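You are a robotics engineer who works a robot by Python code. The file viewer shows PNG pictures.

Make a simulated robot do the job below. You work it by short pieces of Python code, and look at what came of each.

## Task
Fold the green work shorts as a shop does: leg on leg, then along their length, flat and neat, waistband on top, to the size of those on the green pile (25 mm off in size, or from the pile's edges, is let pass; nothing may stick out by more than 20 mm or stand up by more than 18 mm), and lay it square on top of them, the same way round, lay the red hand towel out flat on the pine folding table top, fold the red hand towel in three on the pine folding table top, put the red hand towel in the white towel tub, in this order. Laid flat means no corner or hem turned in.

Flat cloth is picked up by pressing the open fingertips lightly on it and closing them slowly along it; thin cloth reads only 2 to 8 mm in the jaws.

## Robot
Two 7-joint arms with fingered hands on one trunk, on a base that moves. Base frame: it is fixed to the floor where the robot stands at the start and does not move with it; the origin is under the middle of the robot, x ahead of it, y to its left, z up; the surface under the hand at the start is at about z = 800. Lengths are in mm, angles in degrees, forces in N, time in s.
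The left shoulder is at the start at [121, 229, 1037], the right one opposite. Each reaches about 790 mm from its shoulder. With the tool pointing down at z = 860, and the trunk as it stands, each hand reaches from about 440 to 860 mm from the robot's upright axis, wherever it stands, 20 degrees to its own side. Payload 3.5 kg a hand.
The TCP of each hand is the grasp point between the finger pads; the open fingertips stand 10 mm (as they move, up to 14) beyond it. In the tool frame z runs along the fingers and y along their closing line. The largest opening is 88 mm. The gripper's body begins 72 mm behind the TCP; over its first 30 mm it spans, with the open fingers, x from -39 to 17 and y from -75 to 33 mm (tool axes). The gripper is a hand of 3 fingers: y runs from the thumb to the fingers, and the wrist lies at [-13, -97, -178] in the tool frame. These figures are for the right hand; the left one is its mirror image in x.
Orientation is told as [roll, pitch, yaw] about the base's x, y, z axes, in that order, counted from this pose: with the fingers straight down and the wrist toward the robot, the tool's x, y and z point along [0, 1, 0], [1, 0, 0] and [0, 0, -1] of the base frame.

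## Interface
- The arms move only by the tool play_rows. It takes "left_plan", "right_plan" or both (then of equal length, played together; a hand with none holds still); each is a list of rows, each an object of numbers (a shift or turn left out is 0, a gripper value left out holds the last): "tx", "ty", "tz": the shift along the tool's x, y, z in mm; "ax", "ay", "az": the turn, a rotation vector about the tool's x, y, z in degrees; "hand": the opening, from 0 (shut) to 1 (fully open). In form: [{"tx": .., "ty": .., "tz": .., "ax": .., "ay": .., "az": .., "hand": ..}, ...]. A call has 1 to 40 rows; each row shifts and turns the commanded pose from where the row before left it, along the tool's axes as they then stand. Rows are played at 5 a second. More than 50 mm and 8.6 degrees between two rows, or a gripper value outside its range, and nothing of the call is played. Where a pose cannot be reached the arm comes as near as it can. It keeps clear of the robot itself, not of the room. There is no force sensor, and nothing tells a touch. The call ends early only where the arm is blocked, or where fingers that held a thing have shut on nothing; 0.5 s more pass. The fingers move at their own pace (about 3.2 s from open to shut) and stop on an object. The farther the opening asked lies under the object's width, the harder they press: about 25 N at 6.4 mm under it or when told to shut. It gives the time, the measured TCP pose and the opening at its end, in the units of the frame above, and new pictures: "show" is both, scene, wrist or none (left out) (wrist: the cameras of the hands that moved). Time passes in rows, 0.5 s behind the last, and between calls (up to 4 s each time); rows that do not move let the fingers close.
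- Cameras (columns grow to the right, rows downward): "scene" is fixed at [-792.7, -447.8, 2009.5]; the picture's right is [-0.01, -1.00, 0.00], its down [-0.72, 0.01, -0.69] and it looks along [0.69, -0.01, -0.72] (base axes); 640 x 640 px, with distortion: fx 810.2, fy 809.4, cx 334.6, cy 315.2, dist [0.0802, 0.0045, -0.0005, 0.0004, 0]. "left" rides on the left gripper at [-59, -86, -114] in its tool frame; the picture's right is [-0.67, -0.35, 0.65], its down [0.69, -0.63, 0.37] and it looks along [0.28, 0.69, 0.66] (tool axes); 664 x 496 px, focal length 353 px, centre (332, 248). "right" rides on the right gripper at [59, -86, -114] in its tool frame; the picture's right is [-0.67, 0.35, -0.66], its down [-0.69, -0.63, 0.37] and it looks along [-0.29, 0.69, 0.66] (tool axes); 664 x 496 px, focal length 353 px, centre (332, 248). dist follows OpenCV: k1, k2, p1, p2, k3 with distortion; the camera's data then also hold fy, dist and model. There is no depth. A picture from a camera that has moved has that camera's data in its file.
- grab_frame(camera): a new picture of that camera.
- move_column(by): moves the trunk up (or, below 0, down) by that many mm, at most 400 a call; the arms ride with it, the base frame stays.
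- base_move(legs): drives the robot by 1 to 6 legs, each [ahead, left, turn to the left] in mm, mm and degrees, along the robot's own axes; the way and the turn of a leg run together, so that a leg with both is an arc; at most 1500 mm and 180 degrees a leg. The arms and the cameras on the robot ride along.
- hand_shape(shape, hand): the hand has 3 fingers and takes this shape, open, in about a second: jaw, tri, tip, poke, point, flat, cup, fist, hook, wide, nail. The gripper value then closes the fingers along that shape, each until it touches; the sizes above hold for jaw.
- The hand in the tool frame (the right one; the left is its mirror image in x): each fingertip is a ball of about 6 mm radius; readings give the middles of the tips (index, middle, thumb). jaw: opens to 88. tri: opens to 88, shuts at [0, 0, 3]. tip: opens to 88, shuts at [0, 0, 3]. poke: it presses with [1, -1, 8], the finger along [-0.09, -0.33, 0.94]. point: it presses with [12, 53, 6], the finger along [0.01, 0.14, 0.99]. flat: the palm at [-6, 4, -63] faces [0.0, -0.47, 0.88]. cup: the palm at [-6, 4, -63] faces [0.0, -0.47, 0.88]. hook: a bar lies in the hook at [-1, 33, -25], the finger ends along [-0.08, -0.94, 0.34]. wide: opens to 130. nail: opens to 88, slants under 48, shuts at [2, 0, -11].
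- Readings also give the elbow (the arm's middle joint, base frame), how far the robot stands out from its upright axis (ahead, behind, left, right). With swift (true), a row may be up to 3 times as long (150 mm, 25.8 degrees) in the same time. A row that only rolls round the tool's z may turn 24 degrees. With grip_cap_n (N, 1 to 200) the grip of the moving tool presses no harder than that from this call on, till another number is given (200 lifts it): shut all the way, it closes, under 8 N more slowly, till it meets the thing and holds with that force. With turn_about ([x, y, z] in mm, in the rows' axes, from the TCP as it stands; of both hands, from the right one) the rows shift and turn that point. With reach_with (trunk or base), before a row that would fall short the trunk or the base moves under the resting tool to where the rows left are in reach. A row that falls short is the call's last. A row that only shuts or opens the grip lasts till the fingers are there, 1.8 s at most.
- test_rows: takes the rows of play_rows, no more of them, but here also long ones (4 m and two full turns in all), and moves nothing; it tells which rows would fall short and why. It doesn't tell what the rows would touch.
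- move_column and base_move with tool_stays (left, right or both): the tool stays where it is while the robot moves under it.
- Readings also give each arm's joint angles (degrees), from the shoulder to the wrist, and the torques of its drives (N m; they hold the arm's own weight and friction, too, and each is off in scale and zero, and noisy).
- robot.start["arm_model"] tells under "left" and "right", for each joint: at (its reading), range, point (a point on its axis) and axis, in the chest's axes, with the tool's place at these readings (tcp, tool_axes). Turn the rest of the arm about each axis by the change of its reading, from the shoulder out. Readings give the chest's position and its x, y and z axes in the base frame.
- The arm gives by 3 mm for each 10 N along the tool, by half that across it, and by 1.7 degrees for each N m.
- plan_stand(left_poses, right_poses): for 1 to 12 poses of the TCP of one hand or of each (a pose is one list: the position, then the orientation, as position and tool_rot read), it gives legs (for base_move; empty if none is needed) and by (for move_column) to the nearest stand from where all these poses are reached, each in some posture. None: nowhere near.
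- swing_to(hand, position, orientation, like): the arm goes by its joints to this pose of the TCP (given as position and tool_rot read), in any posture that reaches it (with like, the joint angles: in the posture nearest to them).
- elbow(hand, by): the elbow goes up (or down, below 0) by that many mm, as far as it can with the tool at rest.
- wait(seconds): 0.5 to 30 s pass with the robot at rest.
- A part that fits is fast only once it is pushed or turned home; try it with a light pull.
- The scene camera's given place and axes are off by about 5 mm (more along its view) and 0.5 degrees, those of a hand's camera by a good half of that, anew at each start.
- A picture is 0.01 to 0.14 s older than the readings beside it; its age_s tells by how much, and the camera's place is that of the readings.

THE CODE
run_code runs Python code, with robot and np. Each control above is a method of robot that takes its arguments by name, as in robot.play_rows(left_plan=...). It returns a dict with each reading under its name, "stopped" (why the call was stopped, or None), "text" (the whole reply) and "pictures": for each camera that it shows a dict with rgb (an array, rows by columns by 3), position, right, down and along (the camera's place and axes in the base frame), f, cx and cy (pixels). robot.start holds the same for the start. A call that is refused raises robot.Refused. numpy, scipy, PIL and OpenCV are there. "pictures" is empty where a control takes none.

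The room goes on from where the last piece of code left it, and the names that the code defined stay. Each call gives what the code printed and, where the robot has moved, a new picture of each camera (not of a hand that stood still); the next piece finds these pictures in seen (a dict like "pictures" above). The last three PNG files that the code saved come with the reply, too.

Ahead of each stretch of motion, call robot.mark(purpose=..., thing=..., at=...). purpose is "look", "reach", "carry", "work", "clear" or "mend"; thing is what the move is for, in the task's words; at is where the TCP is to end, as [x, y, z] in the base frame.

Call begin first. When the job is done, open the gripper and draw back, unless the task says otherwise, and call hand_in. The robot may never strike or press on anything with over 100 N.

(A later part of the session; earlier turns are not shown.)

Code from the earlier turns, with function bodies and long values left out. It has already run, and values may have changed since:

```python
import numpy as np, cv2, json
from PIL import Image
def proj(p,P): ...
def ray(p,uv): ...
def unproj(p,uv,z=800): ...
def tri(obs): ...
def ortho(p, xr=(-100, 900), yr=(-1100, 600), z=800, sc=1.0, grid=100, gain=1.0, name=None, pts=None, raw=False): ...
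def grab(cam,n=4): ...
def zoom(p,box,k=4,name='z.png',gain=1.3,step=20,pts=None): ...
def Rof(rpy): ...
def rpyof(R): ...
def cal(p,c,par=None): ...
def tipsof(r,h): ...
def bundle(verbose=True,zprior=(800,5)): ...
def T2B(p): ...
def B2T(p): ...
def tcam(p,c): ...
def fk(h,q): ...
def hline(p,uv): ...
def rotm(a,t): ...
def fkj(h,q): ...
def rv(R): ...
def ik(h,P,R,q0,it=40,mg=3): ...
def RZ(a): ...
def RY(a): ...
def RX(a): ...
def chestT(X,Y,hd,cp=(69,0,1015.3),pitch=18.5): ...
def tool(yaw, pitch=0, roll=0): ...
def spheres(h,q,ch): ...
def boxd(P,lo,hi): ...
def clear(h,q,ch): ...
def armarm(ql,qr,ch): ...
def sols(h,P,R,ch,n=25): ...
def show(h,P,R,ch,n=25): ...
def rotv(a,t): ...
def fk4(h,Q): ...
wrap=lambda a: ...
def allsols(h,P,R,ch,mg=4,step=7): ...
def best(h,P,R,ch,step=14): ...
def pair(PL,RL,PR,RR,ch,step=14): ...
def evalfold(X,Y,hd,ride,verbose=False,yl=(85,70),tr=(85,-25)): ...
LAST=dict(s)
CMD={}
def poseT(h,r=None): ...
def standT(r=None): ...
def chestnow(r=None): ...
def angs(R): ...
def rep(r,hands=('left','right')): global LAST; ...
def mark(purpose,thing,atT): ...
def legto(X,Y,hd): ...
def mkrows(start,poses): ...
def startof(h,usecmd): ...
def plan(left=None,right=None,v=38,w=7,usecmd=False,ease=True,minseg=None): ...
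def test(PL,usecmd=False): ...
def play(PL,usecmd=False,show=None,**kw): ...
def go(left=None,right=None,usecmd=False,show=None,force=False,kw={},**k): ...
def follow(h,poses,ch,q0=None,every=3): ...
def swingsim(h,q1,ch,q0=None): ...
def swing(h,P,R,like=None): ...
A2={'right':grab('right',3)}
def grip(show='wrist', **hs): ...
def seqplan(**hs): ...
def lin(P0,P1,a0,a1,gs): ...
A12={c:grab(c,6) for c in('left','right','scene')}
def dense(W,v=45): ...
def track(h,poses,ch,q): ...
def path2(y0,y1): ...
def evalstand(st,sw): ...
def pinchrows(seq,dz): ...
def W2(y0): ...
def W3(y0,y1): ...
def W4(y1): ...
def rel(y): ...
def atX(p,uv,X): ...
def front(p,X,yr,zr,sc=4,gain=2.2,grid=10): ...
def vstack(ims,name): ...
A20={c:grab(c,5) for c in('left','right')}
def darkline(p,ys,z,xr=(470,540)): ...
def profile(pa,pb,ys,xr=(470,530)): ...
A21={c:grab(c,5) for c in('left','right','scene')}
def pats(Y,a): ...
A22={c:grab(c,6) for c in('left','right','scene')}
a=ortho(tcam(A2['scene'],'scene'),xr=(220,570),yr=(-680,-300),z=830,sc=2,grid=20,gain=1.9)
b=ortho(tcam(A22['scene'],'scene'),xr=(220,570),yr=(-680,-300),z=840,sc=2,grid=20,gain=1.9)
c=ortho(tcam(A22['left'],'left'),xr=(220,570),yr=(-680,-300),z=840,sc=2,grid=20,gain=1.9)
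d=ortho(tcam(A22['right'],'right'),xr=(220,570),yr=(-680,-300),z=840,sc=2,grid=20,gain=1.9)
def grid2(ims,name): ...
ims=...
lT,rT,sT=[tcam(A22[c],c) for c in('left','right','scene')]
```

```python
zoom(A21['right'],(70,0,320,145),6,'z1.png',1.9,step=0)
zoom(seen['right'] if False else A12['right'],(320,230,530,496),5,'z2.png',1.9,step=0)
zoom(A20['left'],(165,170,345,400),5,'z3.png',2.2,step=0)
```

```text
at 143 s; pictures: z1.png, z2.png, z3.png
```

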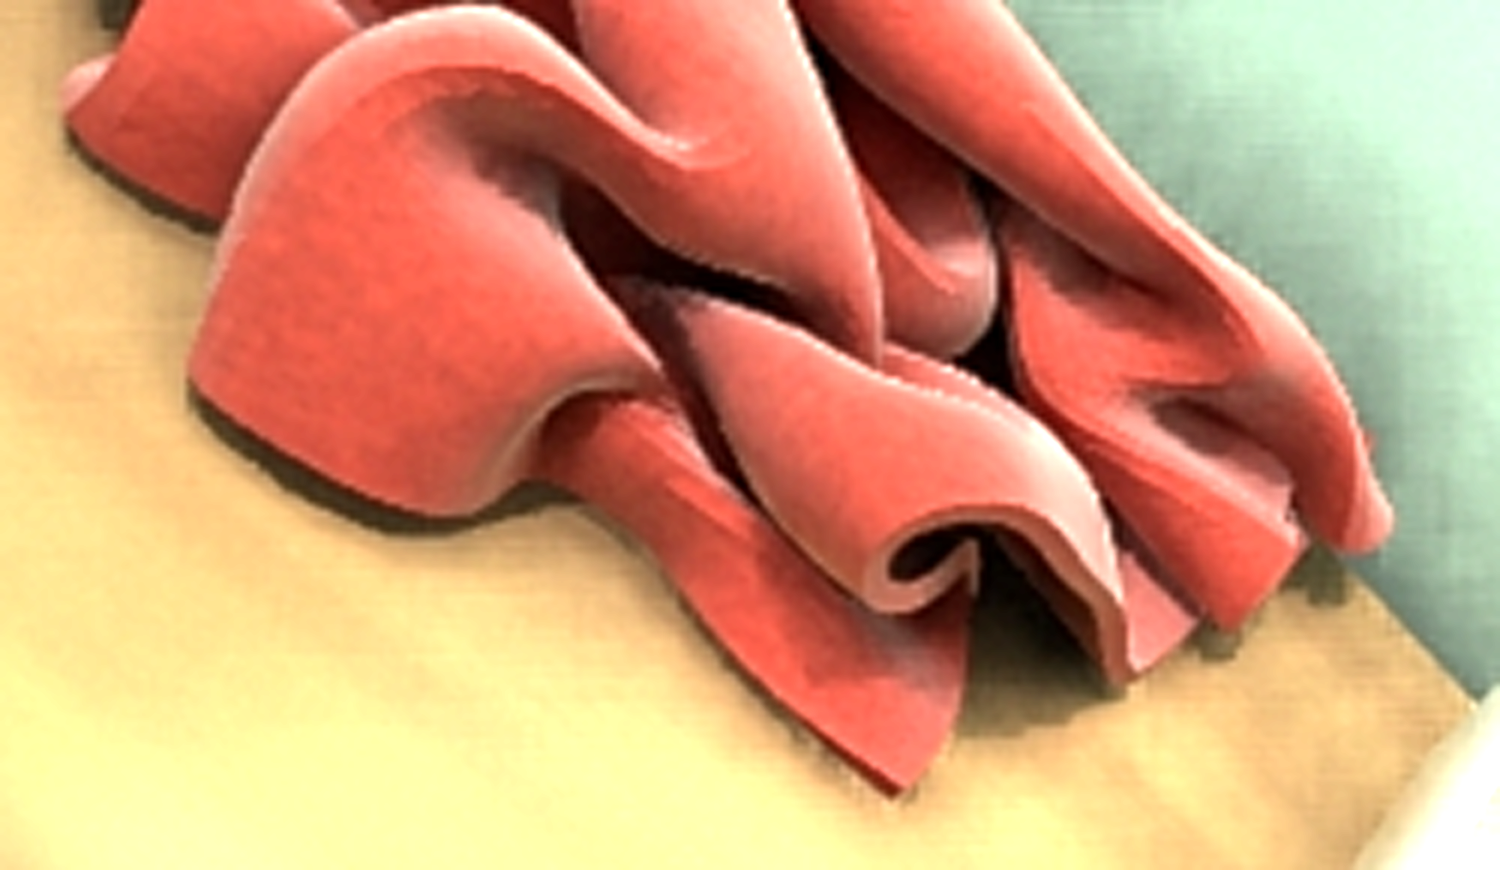

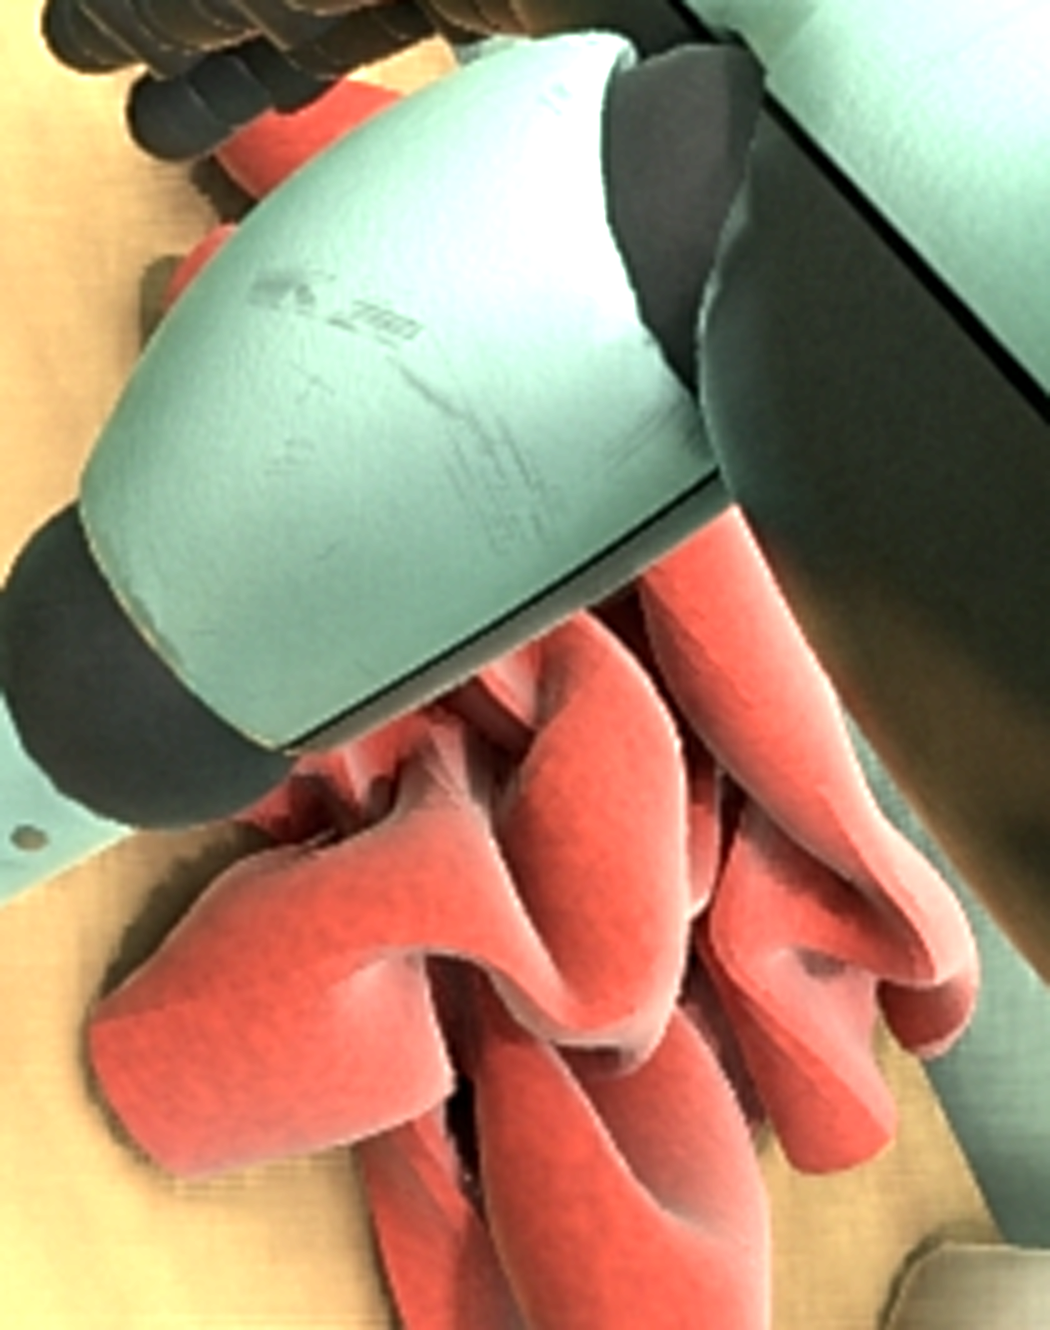

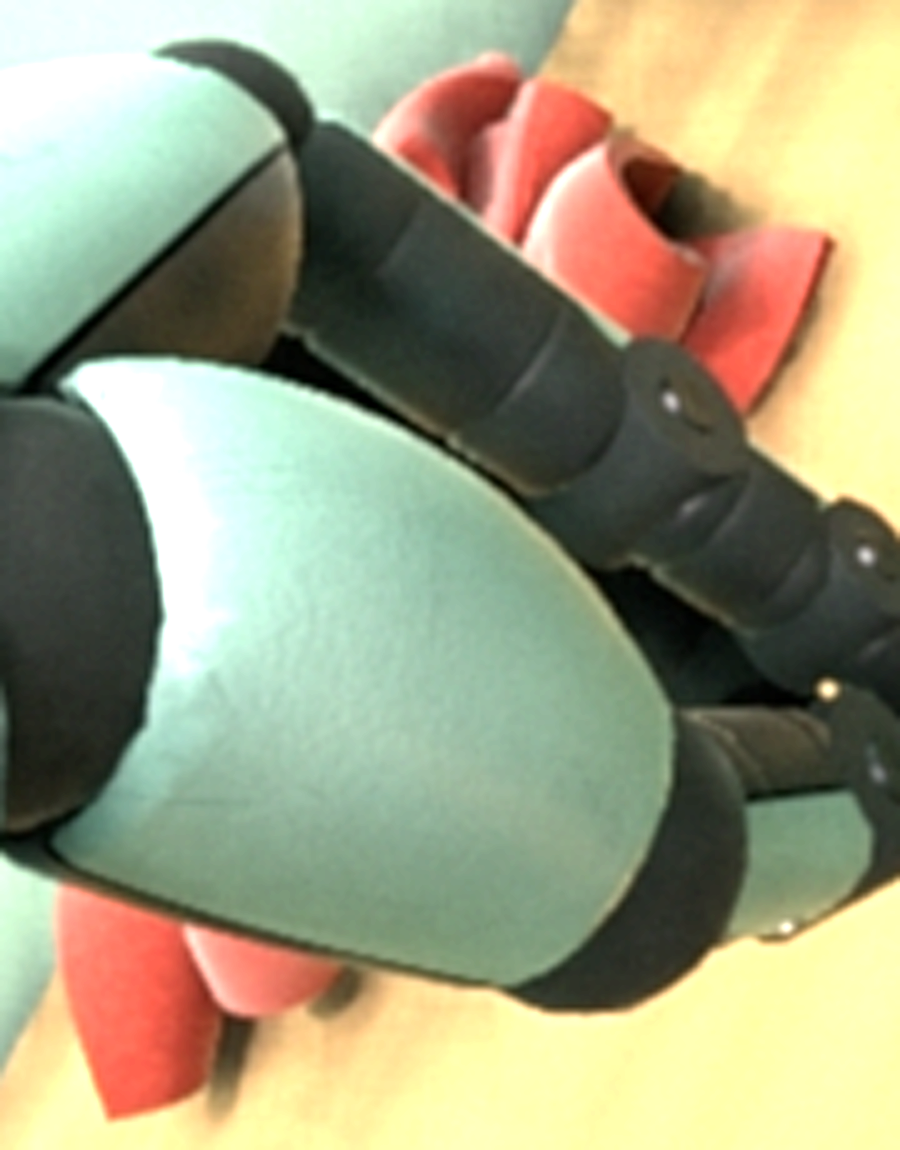

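```python
mark('work','green work shorts',[503,-525,840])
r=go(left=[([320,-390,915],tool(-25,5),.5),([400,-305,910],tool(-30,5)),([402,-302,910],tool(-30,5))],
     right=[([370,-575,905],tool(0,4),.2),([500,-527,888],tool(0,1)),([503,-525,868],tool(0,0))],v=40)
r=go(right=[([503,-525,839],tool(0,0))],v=8)
print(B2T(tipsof(LAST,'right')).round(1))
r=rep(robot.wait(seconds=2),['right'])
mark('clear','green work shorts',[520,-490,905])
r=go(right=[([503,-525,880],tool(0,0),.45),([520,-480,915],tool(0,3))],usecmd=True,v=25,show='both')
A23={c:grab(c,5) for c in('left','right','scene')}
lT,rT,sT=[tcam(A23[c],c) for c in('left','right','scene')]
ims=[]
for p,c,k in((lT,'left',12),(rT,'right',6),(sT,'scene',24)):
    u=proj(p,[510,-520,850]).round().astype(int);h=360//k;print(c,u);
    if 0<u[0]<640 and 0<u[1]<490: ims.append(zoom(A23[c],(max(u[0]-h,0),max(u[1]-h,0),u[0]+h,u[1]+h),k,None,2.0,step=10))
grid2(ims,'f.png')
```

```text
test: ['every row is in reach']
t 147.1 stopped: None stand [-222.  -198.9  -11.3] chest z 1015.6 out [820.0, 260.0, 370.0, 390.0]
  left [ 402.6 -302.1  911.5] ypr [-30.    5.1  -0.1] w 44.3 elb [247.  18. 958.] q [88, 36, -41, 96, 80, -108, 80] tipz [2.9, 3.1, 2.5]
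  right [ 504.1 -524.1  867.9] ypr [ 0.2 -0.1 -0.1] w 18.0 elb [ 126. -588.  989.] q [93, 39, -44, 53, 81, -82, 40] tipz [2.6, 4.7, 1.5]
  >> ["left joints allow a turn about the tool's z of: [110.0, -100.0]", "right joints allow a turn about the tool's z of: [60.0, -30.0]"]
   err left [ 0.6 -0.1  1.5]
   err right [ 1.1  0.9 -0.1]
test: ['every row is in reach']
t 149.0 stopped: None stand [-222.  -199.   -11.3] chest z 1015.9 out [820.0, 260.0, 370.0, 390.0]
  right [ 502.8 -524.3  845.6] ypr [-0.2  0.5  0.1] w 17.6 elb [ 123. -592.  975.] q [91, 39, -44, 54, 78, -78, 40] tipz [2.6, 3.8, 2.7]
  >> ["right joints allow a turn about the tool's z of: [60.0, -30.0]"]
   err right [-0.2  0.7  6.6]
[[ 518.  -519.3  843.1]
 [ 516.7 -534.5  841.9]
 [ 488.4 -524.   842.8]]
t 151.0 stopped: None stand [-221.9 -198.9  -11.3] chest z 1015.8 out [820.0, 260.0, 370.0, 390.0]
  right [ 503.3 -524.1  845.7] ypr [-0.1  0.6  0.1] w 18.7 elb [ 123. -592.  975.] q [91, 39, -44, 54, 78, -78, 40] tipz [3.8, 3.8, 2.0]
test: ['every row is in reach']
t 153.3 stopped: None stand [-222.1 -198.9  -11.3] chest z 1015.6 out [840.0, 260.0, 370.0, 360.0]
  right [ 519.2 -480.1  914.2] ypr [-0.1  2.8 -0. ] w 40.3 elb [ 141. -561. 1011.] q [99, 35, -43, 51, 79, -84, 44] tipz [2.4, 3.4, 2.4]
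  >> ["right joints allow a turn about the tool's z of: [50.0, -30.0]"]
   err right [-0.8 -0.1 -0.8]
left [425  61]
right [283 396]
scene [441 313]
at 153 s; pictures: scene, right, left, f.png
```

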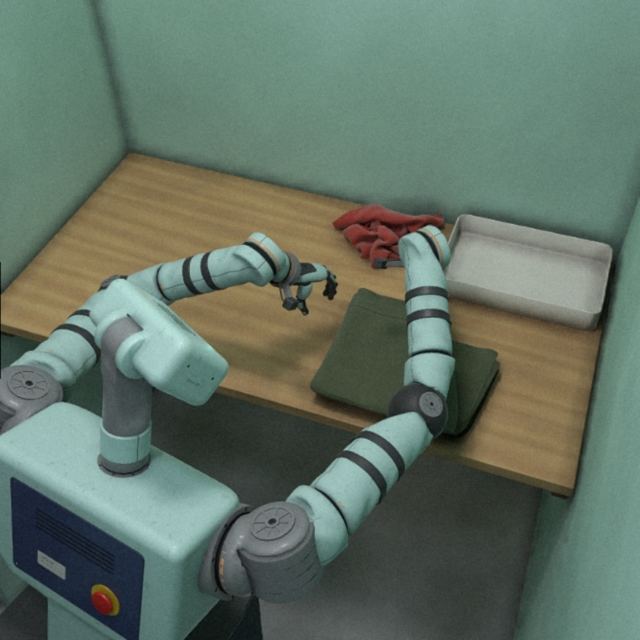

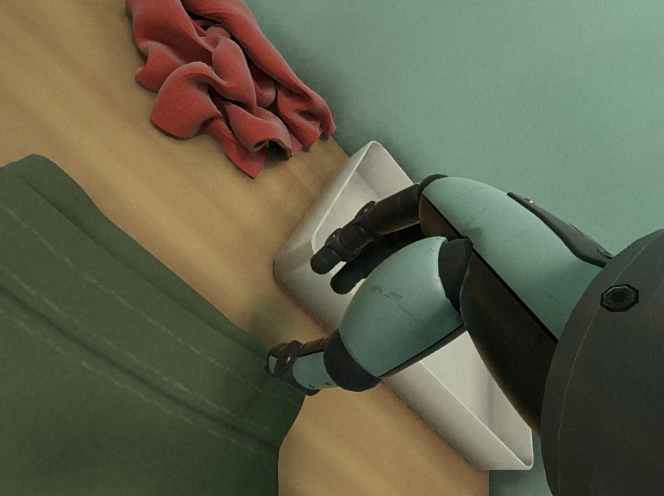

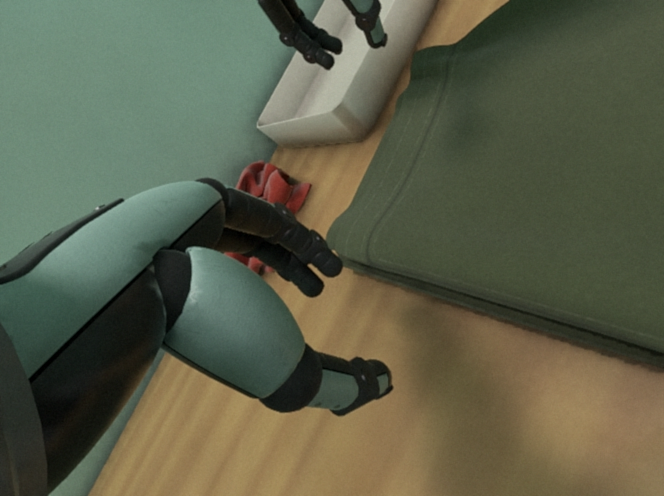

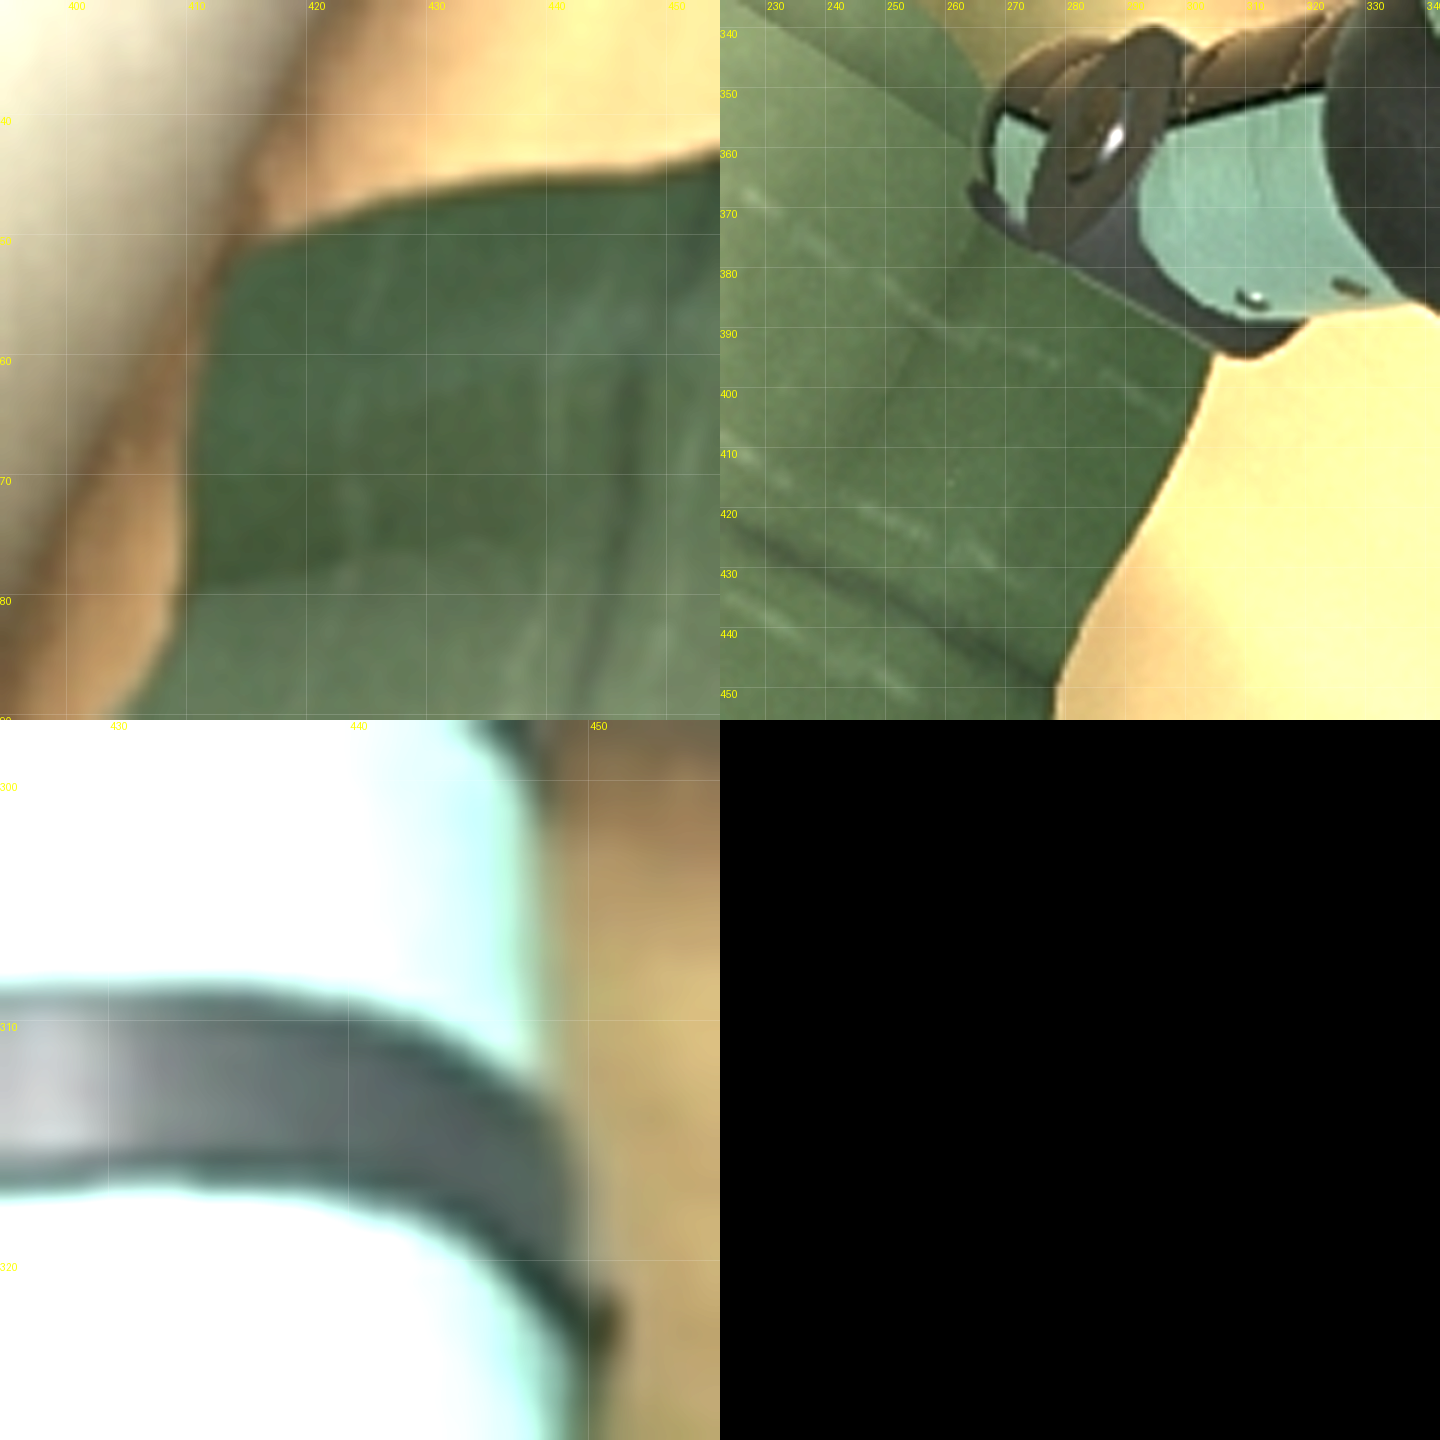

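```python
print('seam end',tri([(lT,(454.5,42.5)),(rT,(278.5,449.5))]))
print('tip approx',tri([(lT,(413.5,51.5)),(rT,(307,388))]))
print('old tip in left',proj(lT,[523,-526.7,860.9]),'old seam',proj(lT,[484.2,-528.9,855.9]),proj(rT,[484.2,-528.9,855.9]))
print(atX(lT,(413.5,51.5),523),atX(lT,(413.5,51.5),526))
zoom(A23['left'],(300,20,664,400),4,'z1.png',2.2,step=0)
```

```text
seam end (array([ 485.69969416, -530.33819529,  850.73209665]), [array([ 0., -0.]), array([-0. , -0.1])])
tip approx (array([ 519.00575239, -526.12784243,  858.82067359]), [array([ 1.1, -1.3]), array([-0.7, -2.2])])
old tip in left [409.97884249  49.10092878] old seam [452.3105536   38.34602055] [281.06666443 450.55102066]
[ 523.         -528.22251503  856.49385161] [ 526.         -531.07515201  854.42295488]
at 153 s; pictures: z1.png
```

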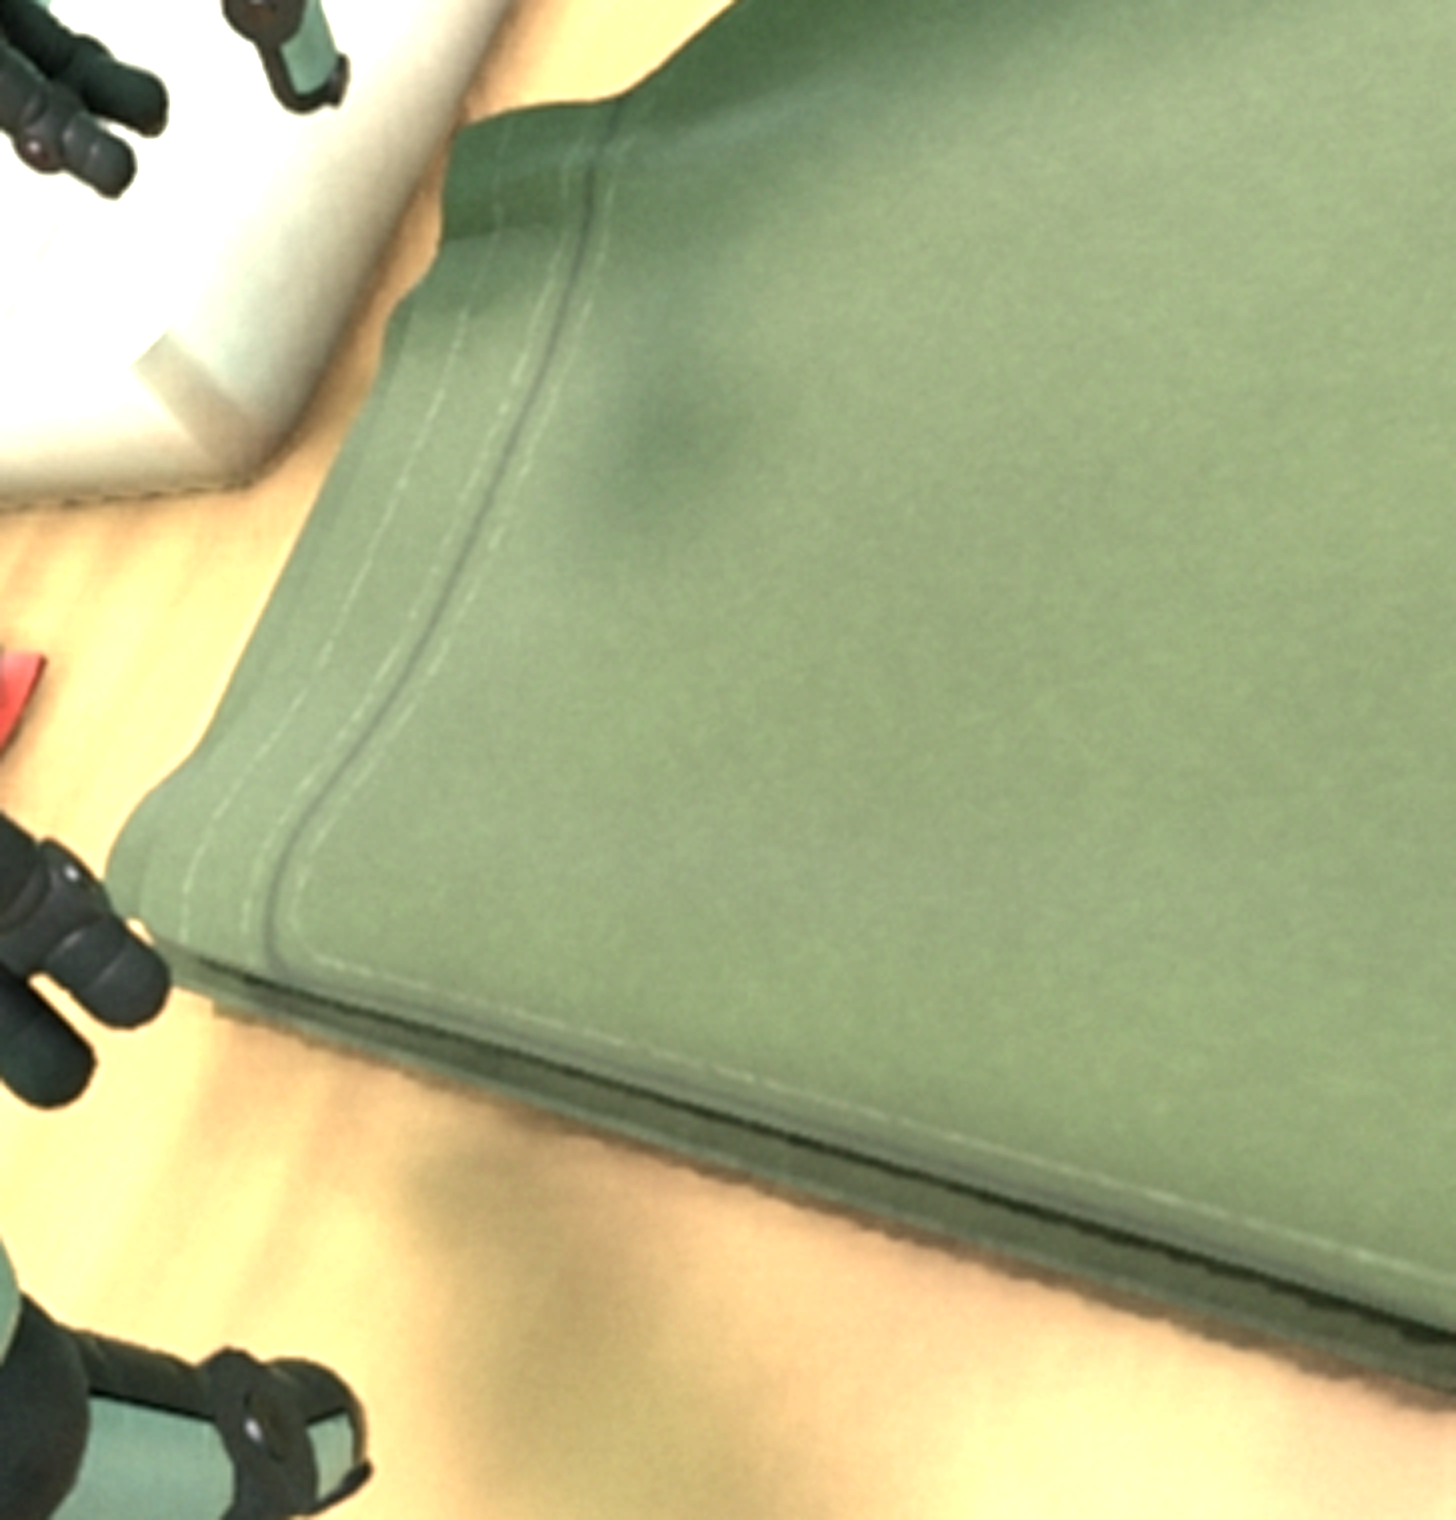

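```python
mark('work','green work shorts',[506,-528,840])
r=go(right=[([508,-522,885],tool(0,0),.2),([506,-526,862],tool(0,0)),([506,-529,838.5],tool(0,0))],v=14,minseg=[4,1,3])
r=rep(robot.wait(seconds=3),['right'])
mark('clear','green work shorts',[530,-470,915])
r=go(right=[([506,-529,882],tool(0,0),.45),([530,-462,918],tool(0,3))],usecmd=True,v=25,show='both')
A24={c:grab(c,5) for c in('left','right','scene')}
lT,rT,sT=[tcam(A24[c],c) for c in('left','right','scene')]
ims=[]
for p,c,k in((lT,'left',12),(rT,'right',6)):
    u=proj(p,[510,-520,850]).round().astype(int);h=360//k
    ims.append(zoom(A24[c],(max(u[0]-h,0),max(u[1]-h,0),u[0]+h,u[1]+h),k,None,2.0,step=10))
grid2(ims,'f.png')
```

```text
test: ['every row is in reach']
t 156.0 stopped: None stand [-222.1 -198.9  -11.3] chest z 1016.0 out [830.0, 260.0, 380.0, 390.0]
  right [ 506.6 -528.5  845.2] ypr [ 0.   0.7 -0. ] w 16.9 elb [ 125. -587.  974.] q [91, 38, -42, 51, 77, -78, 38] tipz [2.7, 2.8, 3.3]
  >> ["right joints allow a turn about the tool's z of: [60.0, -30.0]"]
   err right [0.6 0.5 6.7]
t 159.0 stopped: None stand [-222.1 -198.9  -11.3] chest z 1015.9 out [830.0, 260.0, 380.0, 390.0]
  right [ 506.5 -528.4  845.2] ypr [ 0.   0.7 -0. ] w 17.6 elb [ 125. -587.  974.] q [91, 38, -42, 52, 77, -78, 38] tipz [2.7, 2.8, 1.1]
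test: ['every row is in reach']
t 160.9 stopped: None stand [-222.1 -198.9  -11.3] chest z 1015.6 out [840.0, 260.0, 370.0, 340.0]
  right [ 530.3 -462.3  918.2] ypr [ 0.1  3.1 -0. ] w 41.4 elb [ 149. -537. 1017.] q [102, 31, -42, 45, 76, -83, 43] tipz [3.2, 2.3, 2.0]
  >> ["right joints allow a turn about the tool's z of: [40.0, -20.0]"]
   err right [ 0.3 -0.3  0.2]
at 161 s; pictures: scene, right, f.png
```

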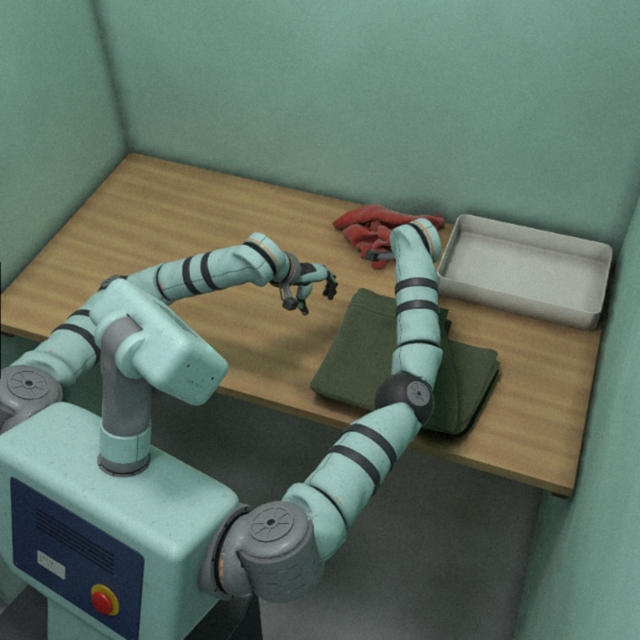

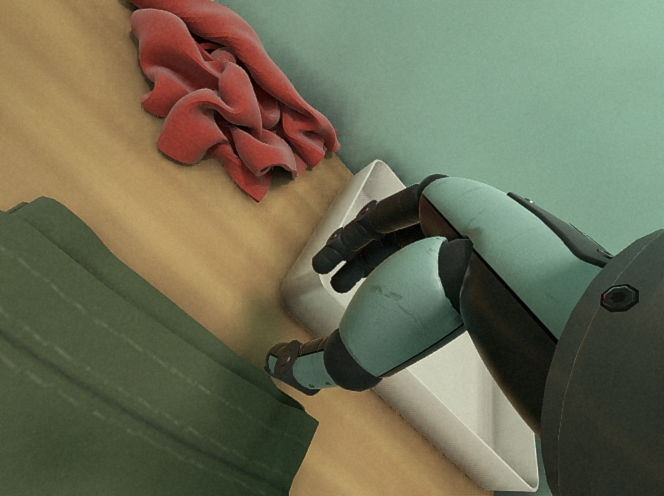

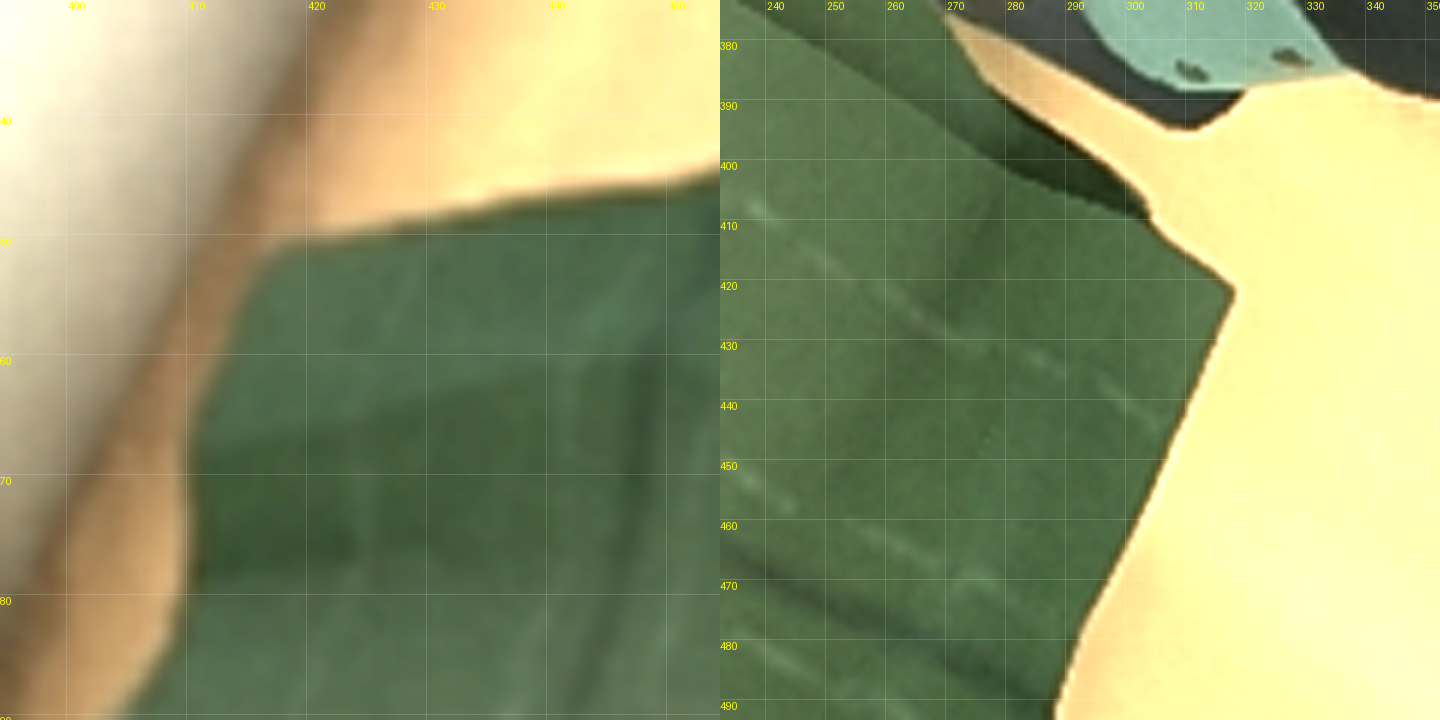

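```python
print('tip',tri([(lT,(416.5,50.8)),(rT,(318.5,421.5))]));print('kink',tri([(lT,(410,68)),(rT,(290,406))]))
zoom(A24['right'],(120,0,350,210),6,'z1.png',1.9,step=20)
ortho(rT,xr=(600,900),yr=(-480,-180),z=815,sc=4,grid=20,gain=1.9,name='o2.png')
ortho(tcam(A22['scene'],'scene'),xr=(600,900),yr=(-480,-180),z=815,sc=4,grid=20,gain=1.7,name='o1.png')
```

```text
tip (array([ 523.21094607, -531.22890086,  853.76976971]), [array([-0.1,  0.1]), array([0.1, 0.2])])
kink (array([ 518.32084324, -509.01203371,  855.52300191]), [array([-0.9,  1.3]), array([0.9, 2.1])])
at 161 s; pictures: z1.png, o2.png, o1.png
```

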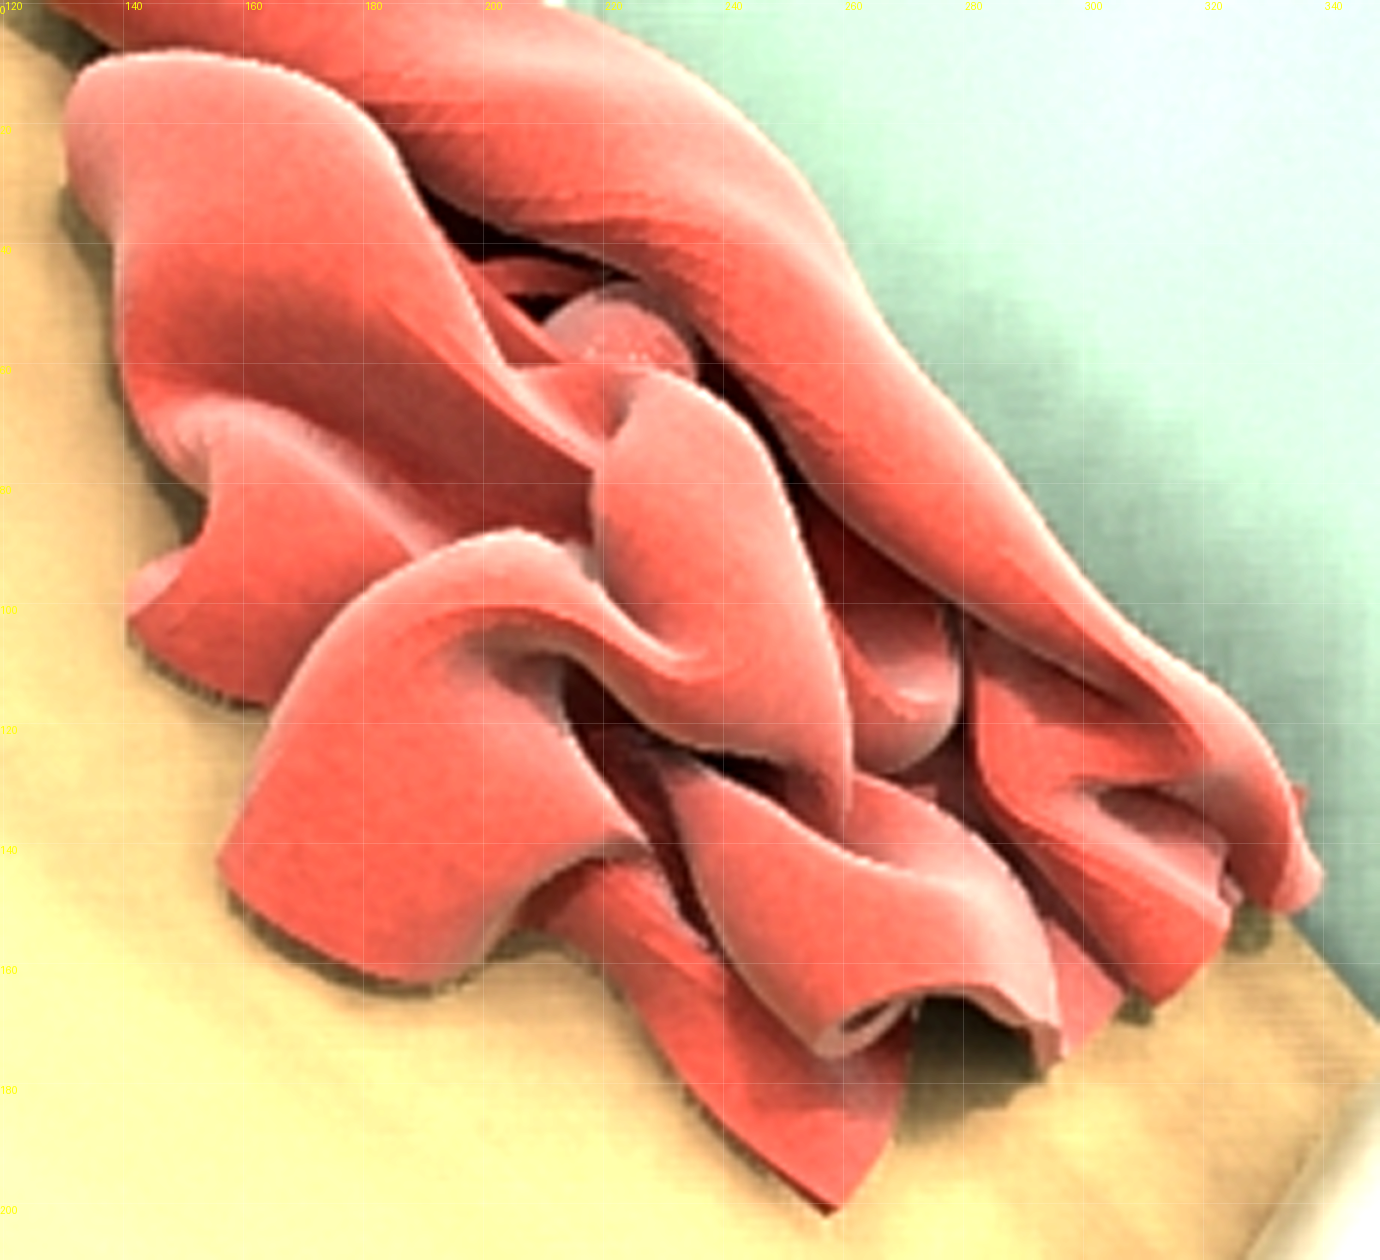

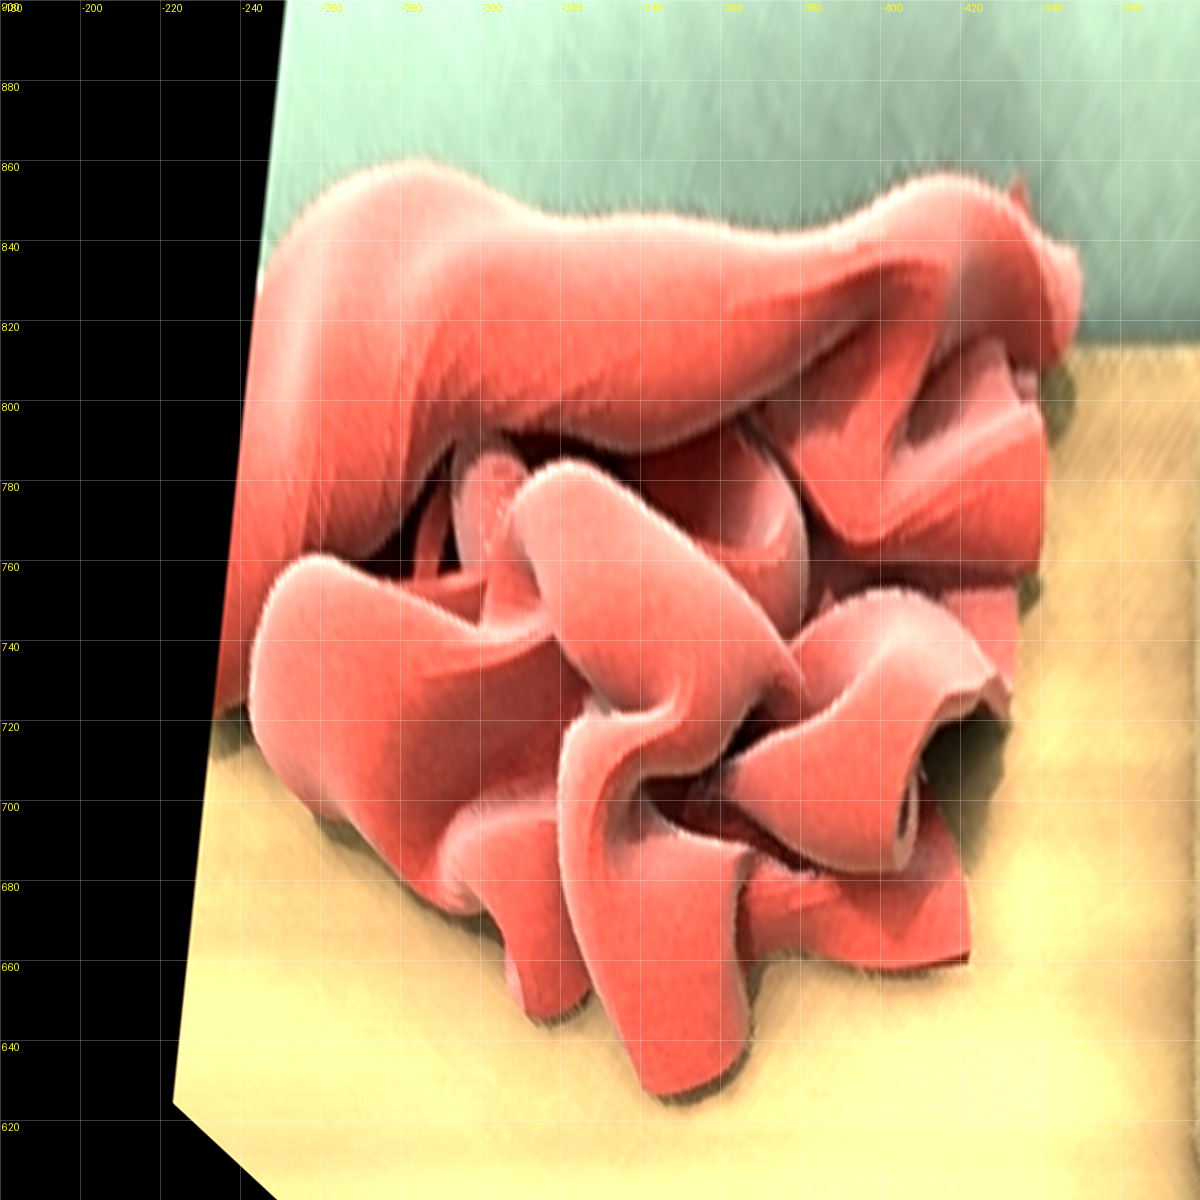

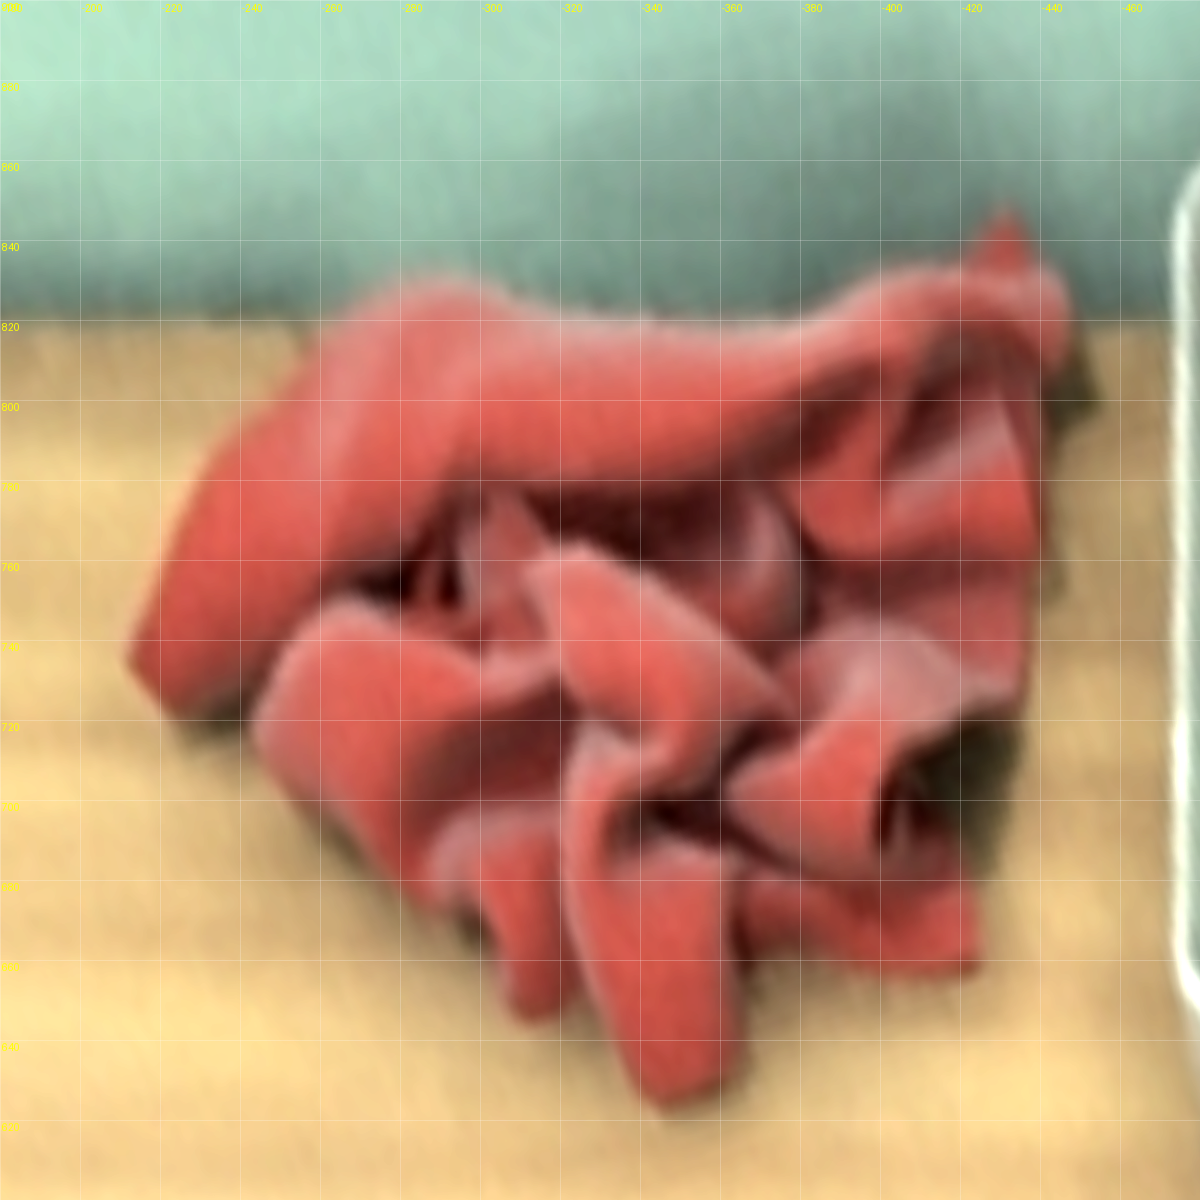

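```python
def viastand(P,yaw,st):
    x,y,a=standT();rel=RZ(-st[2])@(np.array(P,float)-[st[0],st[1],0]);return RZ(a)@rel+[x,y,0],yaw-st[2]+a
ST=(-15,-250,-20)
Pl,yl=viastand([630,-395,905],10,ST);Pr,yr=viastand([520,-585,955],-12,ST);print(Pl,yl,Pr,yr)
chn=chestT(*ST)
for h,P,y in(('left',[690,-410,810],15),('right',[520,-585,955],-12)):
    for q in allsols(h,P,tool(y),chn,step=20):
        if q[5]<0 and -90<q[2]<0: print(h,q.round(),spheres(h,q,chn)[0][3].round(),np.round(clear(h,q,chn)))
mark('reach','red hand towel',[682,-410,812])
r=go(left=[(Pl,tool(yl),.42)],right=[(Pr,tool(yr,5),.8)],v=40)
r=rep(robot.base_move(legs=[legto(*ST)]));CMD.clear()
```

```text
[ 437.39937562 -245.23291799  905.        ] 18.650000000000002 [ 357.22621591 -449.61556026  955.        ] -3.349999999999998
left [  83.   11.  -20.   60.   40. -122.  104.] [ 433. -203.  896.] [141.  36.  93.]
left [  88.   20.  -40.   60.   60. -119.  114.] [ 457. -177.  929.] [141.  54. 106.]
left [  96.   27.  -60.   60.   75. -111.  120.] [ 473. -163.  971.] [141.  54. 110.]
left [ 105.   31.  -80.   61.   87. -100.  122.] [ 477. -162. 1016.] [141.  54. 106.]
right [  82.   38.  -20.  101.   96. -139.   91.] [ 251. -700.  938.] [ 79.  78. 143.]
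right [  91.   53.  -40.  101.   98. -115.   88.] [ 224. -742. 1006.] [ 37. 146. 158.]
right [103.  62. -60. 102. 100. -98.  85.] [ 205. -753. 1067.] [ 26. 199. 162.]
right [117.  66. -80. 102. 101. -83.  83.] [ 192. -748. 1119.] [ 31. 199. 163.]
test: ['every row is in reach']
t 163.9 stopped: None stand [-222.1 -198.9  -11.3] chest z 1014.9 out [700.0, 260.0, 360.0, 470.0]
  left [ 437.8 -245.7  905. ] ypr [18.8  0.1  0. ] w 33.8 elb [252.  -3. 998.] q [98, 35, -51, 84, 96, -140, 138] tipz [3.7, 4.0, 2.5]
  right [ 357.5 -449.3  954.7] ypr [-3.3  5.2 -0.2] w 69.1 elb [  76. -663. 1017.] q [92, 58, -44, 107, 93, -108, 89] tipz [2.8, 2.4, 2.5]
  >> ["left joints allow a turn about the tool's z of: [140.0, -60.0]", "right joints allow a turn about the tool's z of: [100.0, -120.0]"]
   err left [ 0.4 -0.5  0. ]
   err right [ 0.3  0.4 -0.3]
t 166.3 stopped: None stand [ -17.5 -250.8  -20.2] chest z 1014.9 out [700.0, 260.0, 360.0, 470.0]
  left [ 627.  -395.7  905.4] ypr [10.   0.1 -0. ] w 33.8 elb [ 481. -128.  998.] q [98, 35, -51, 84, 96, -140, 138] tipz [3.7, 4.0, 2.5]
  right [ 516.6 -584.5  955.2] ypr [-12.1   5.3  -0.2] w 69.1 elb [ 206. -753. 1017.] q [92, 58, -44, 107, 93, -108, 89] tipz [2.8, 2.4, 2.5]
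at 166 s; pictures: scene, right, left
```

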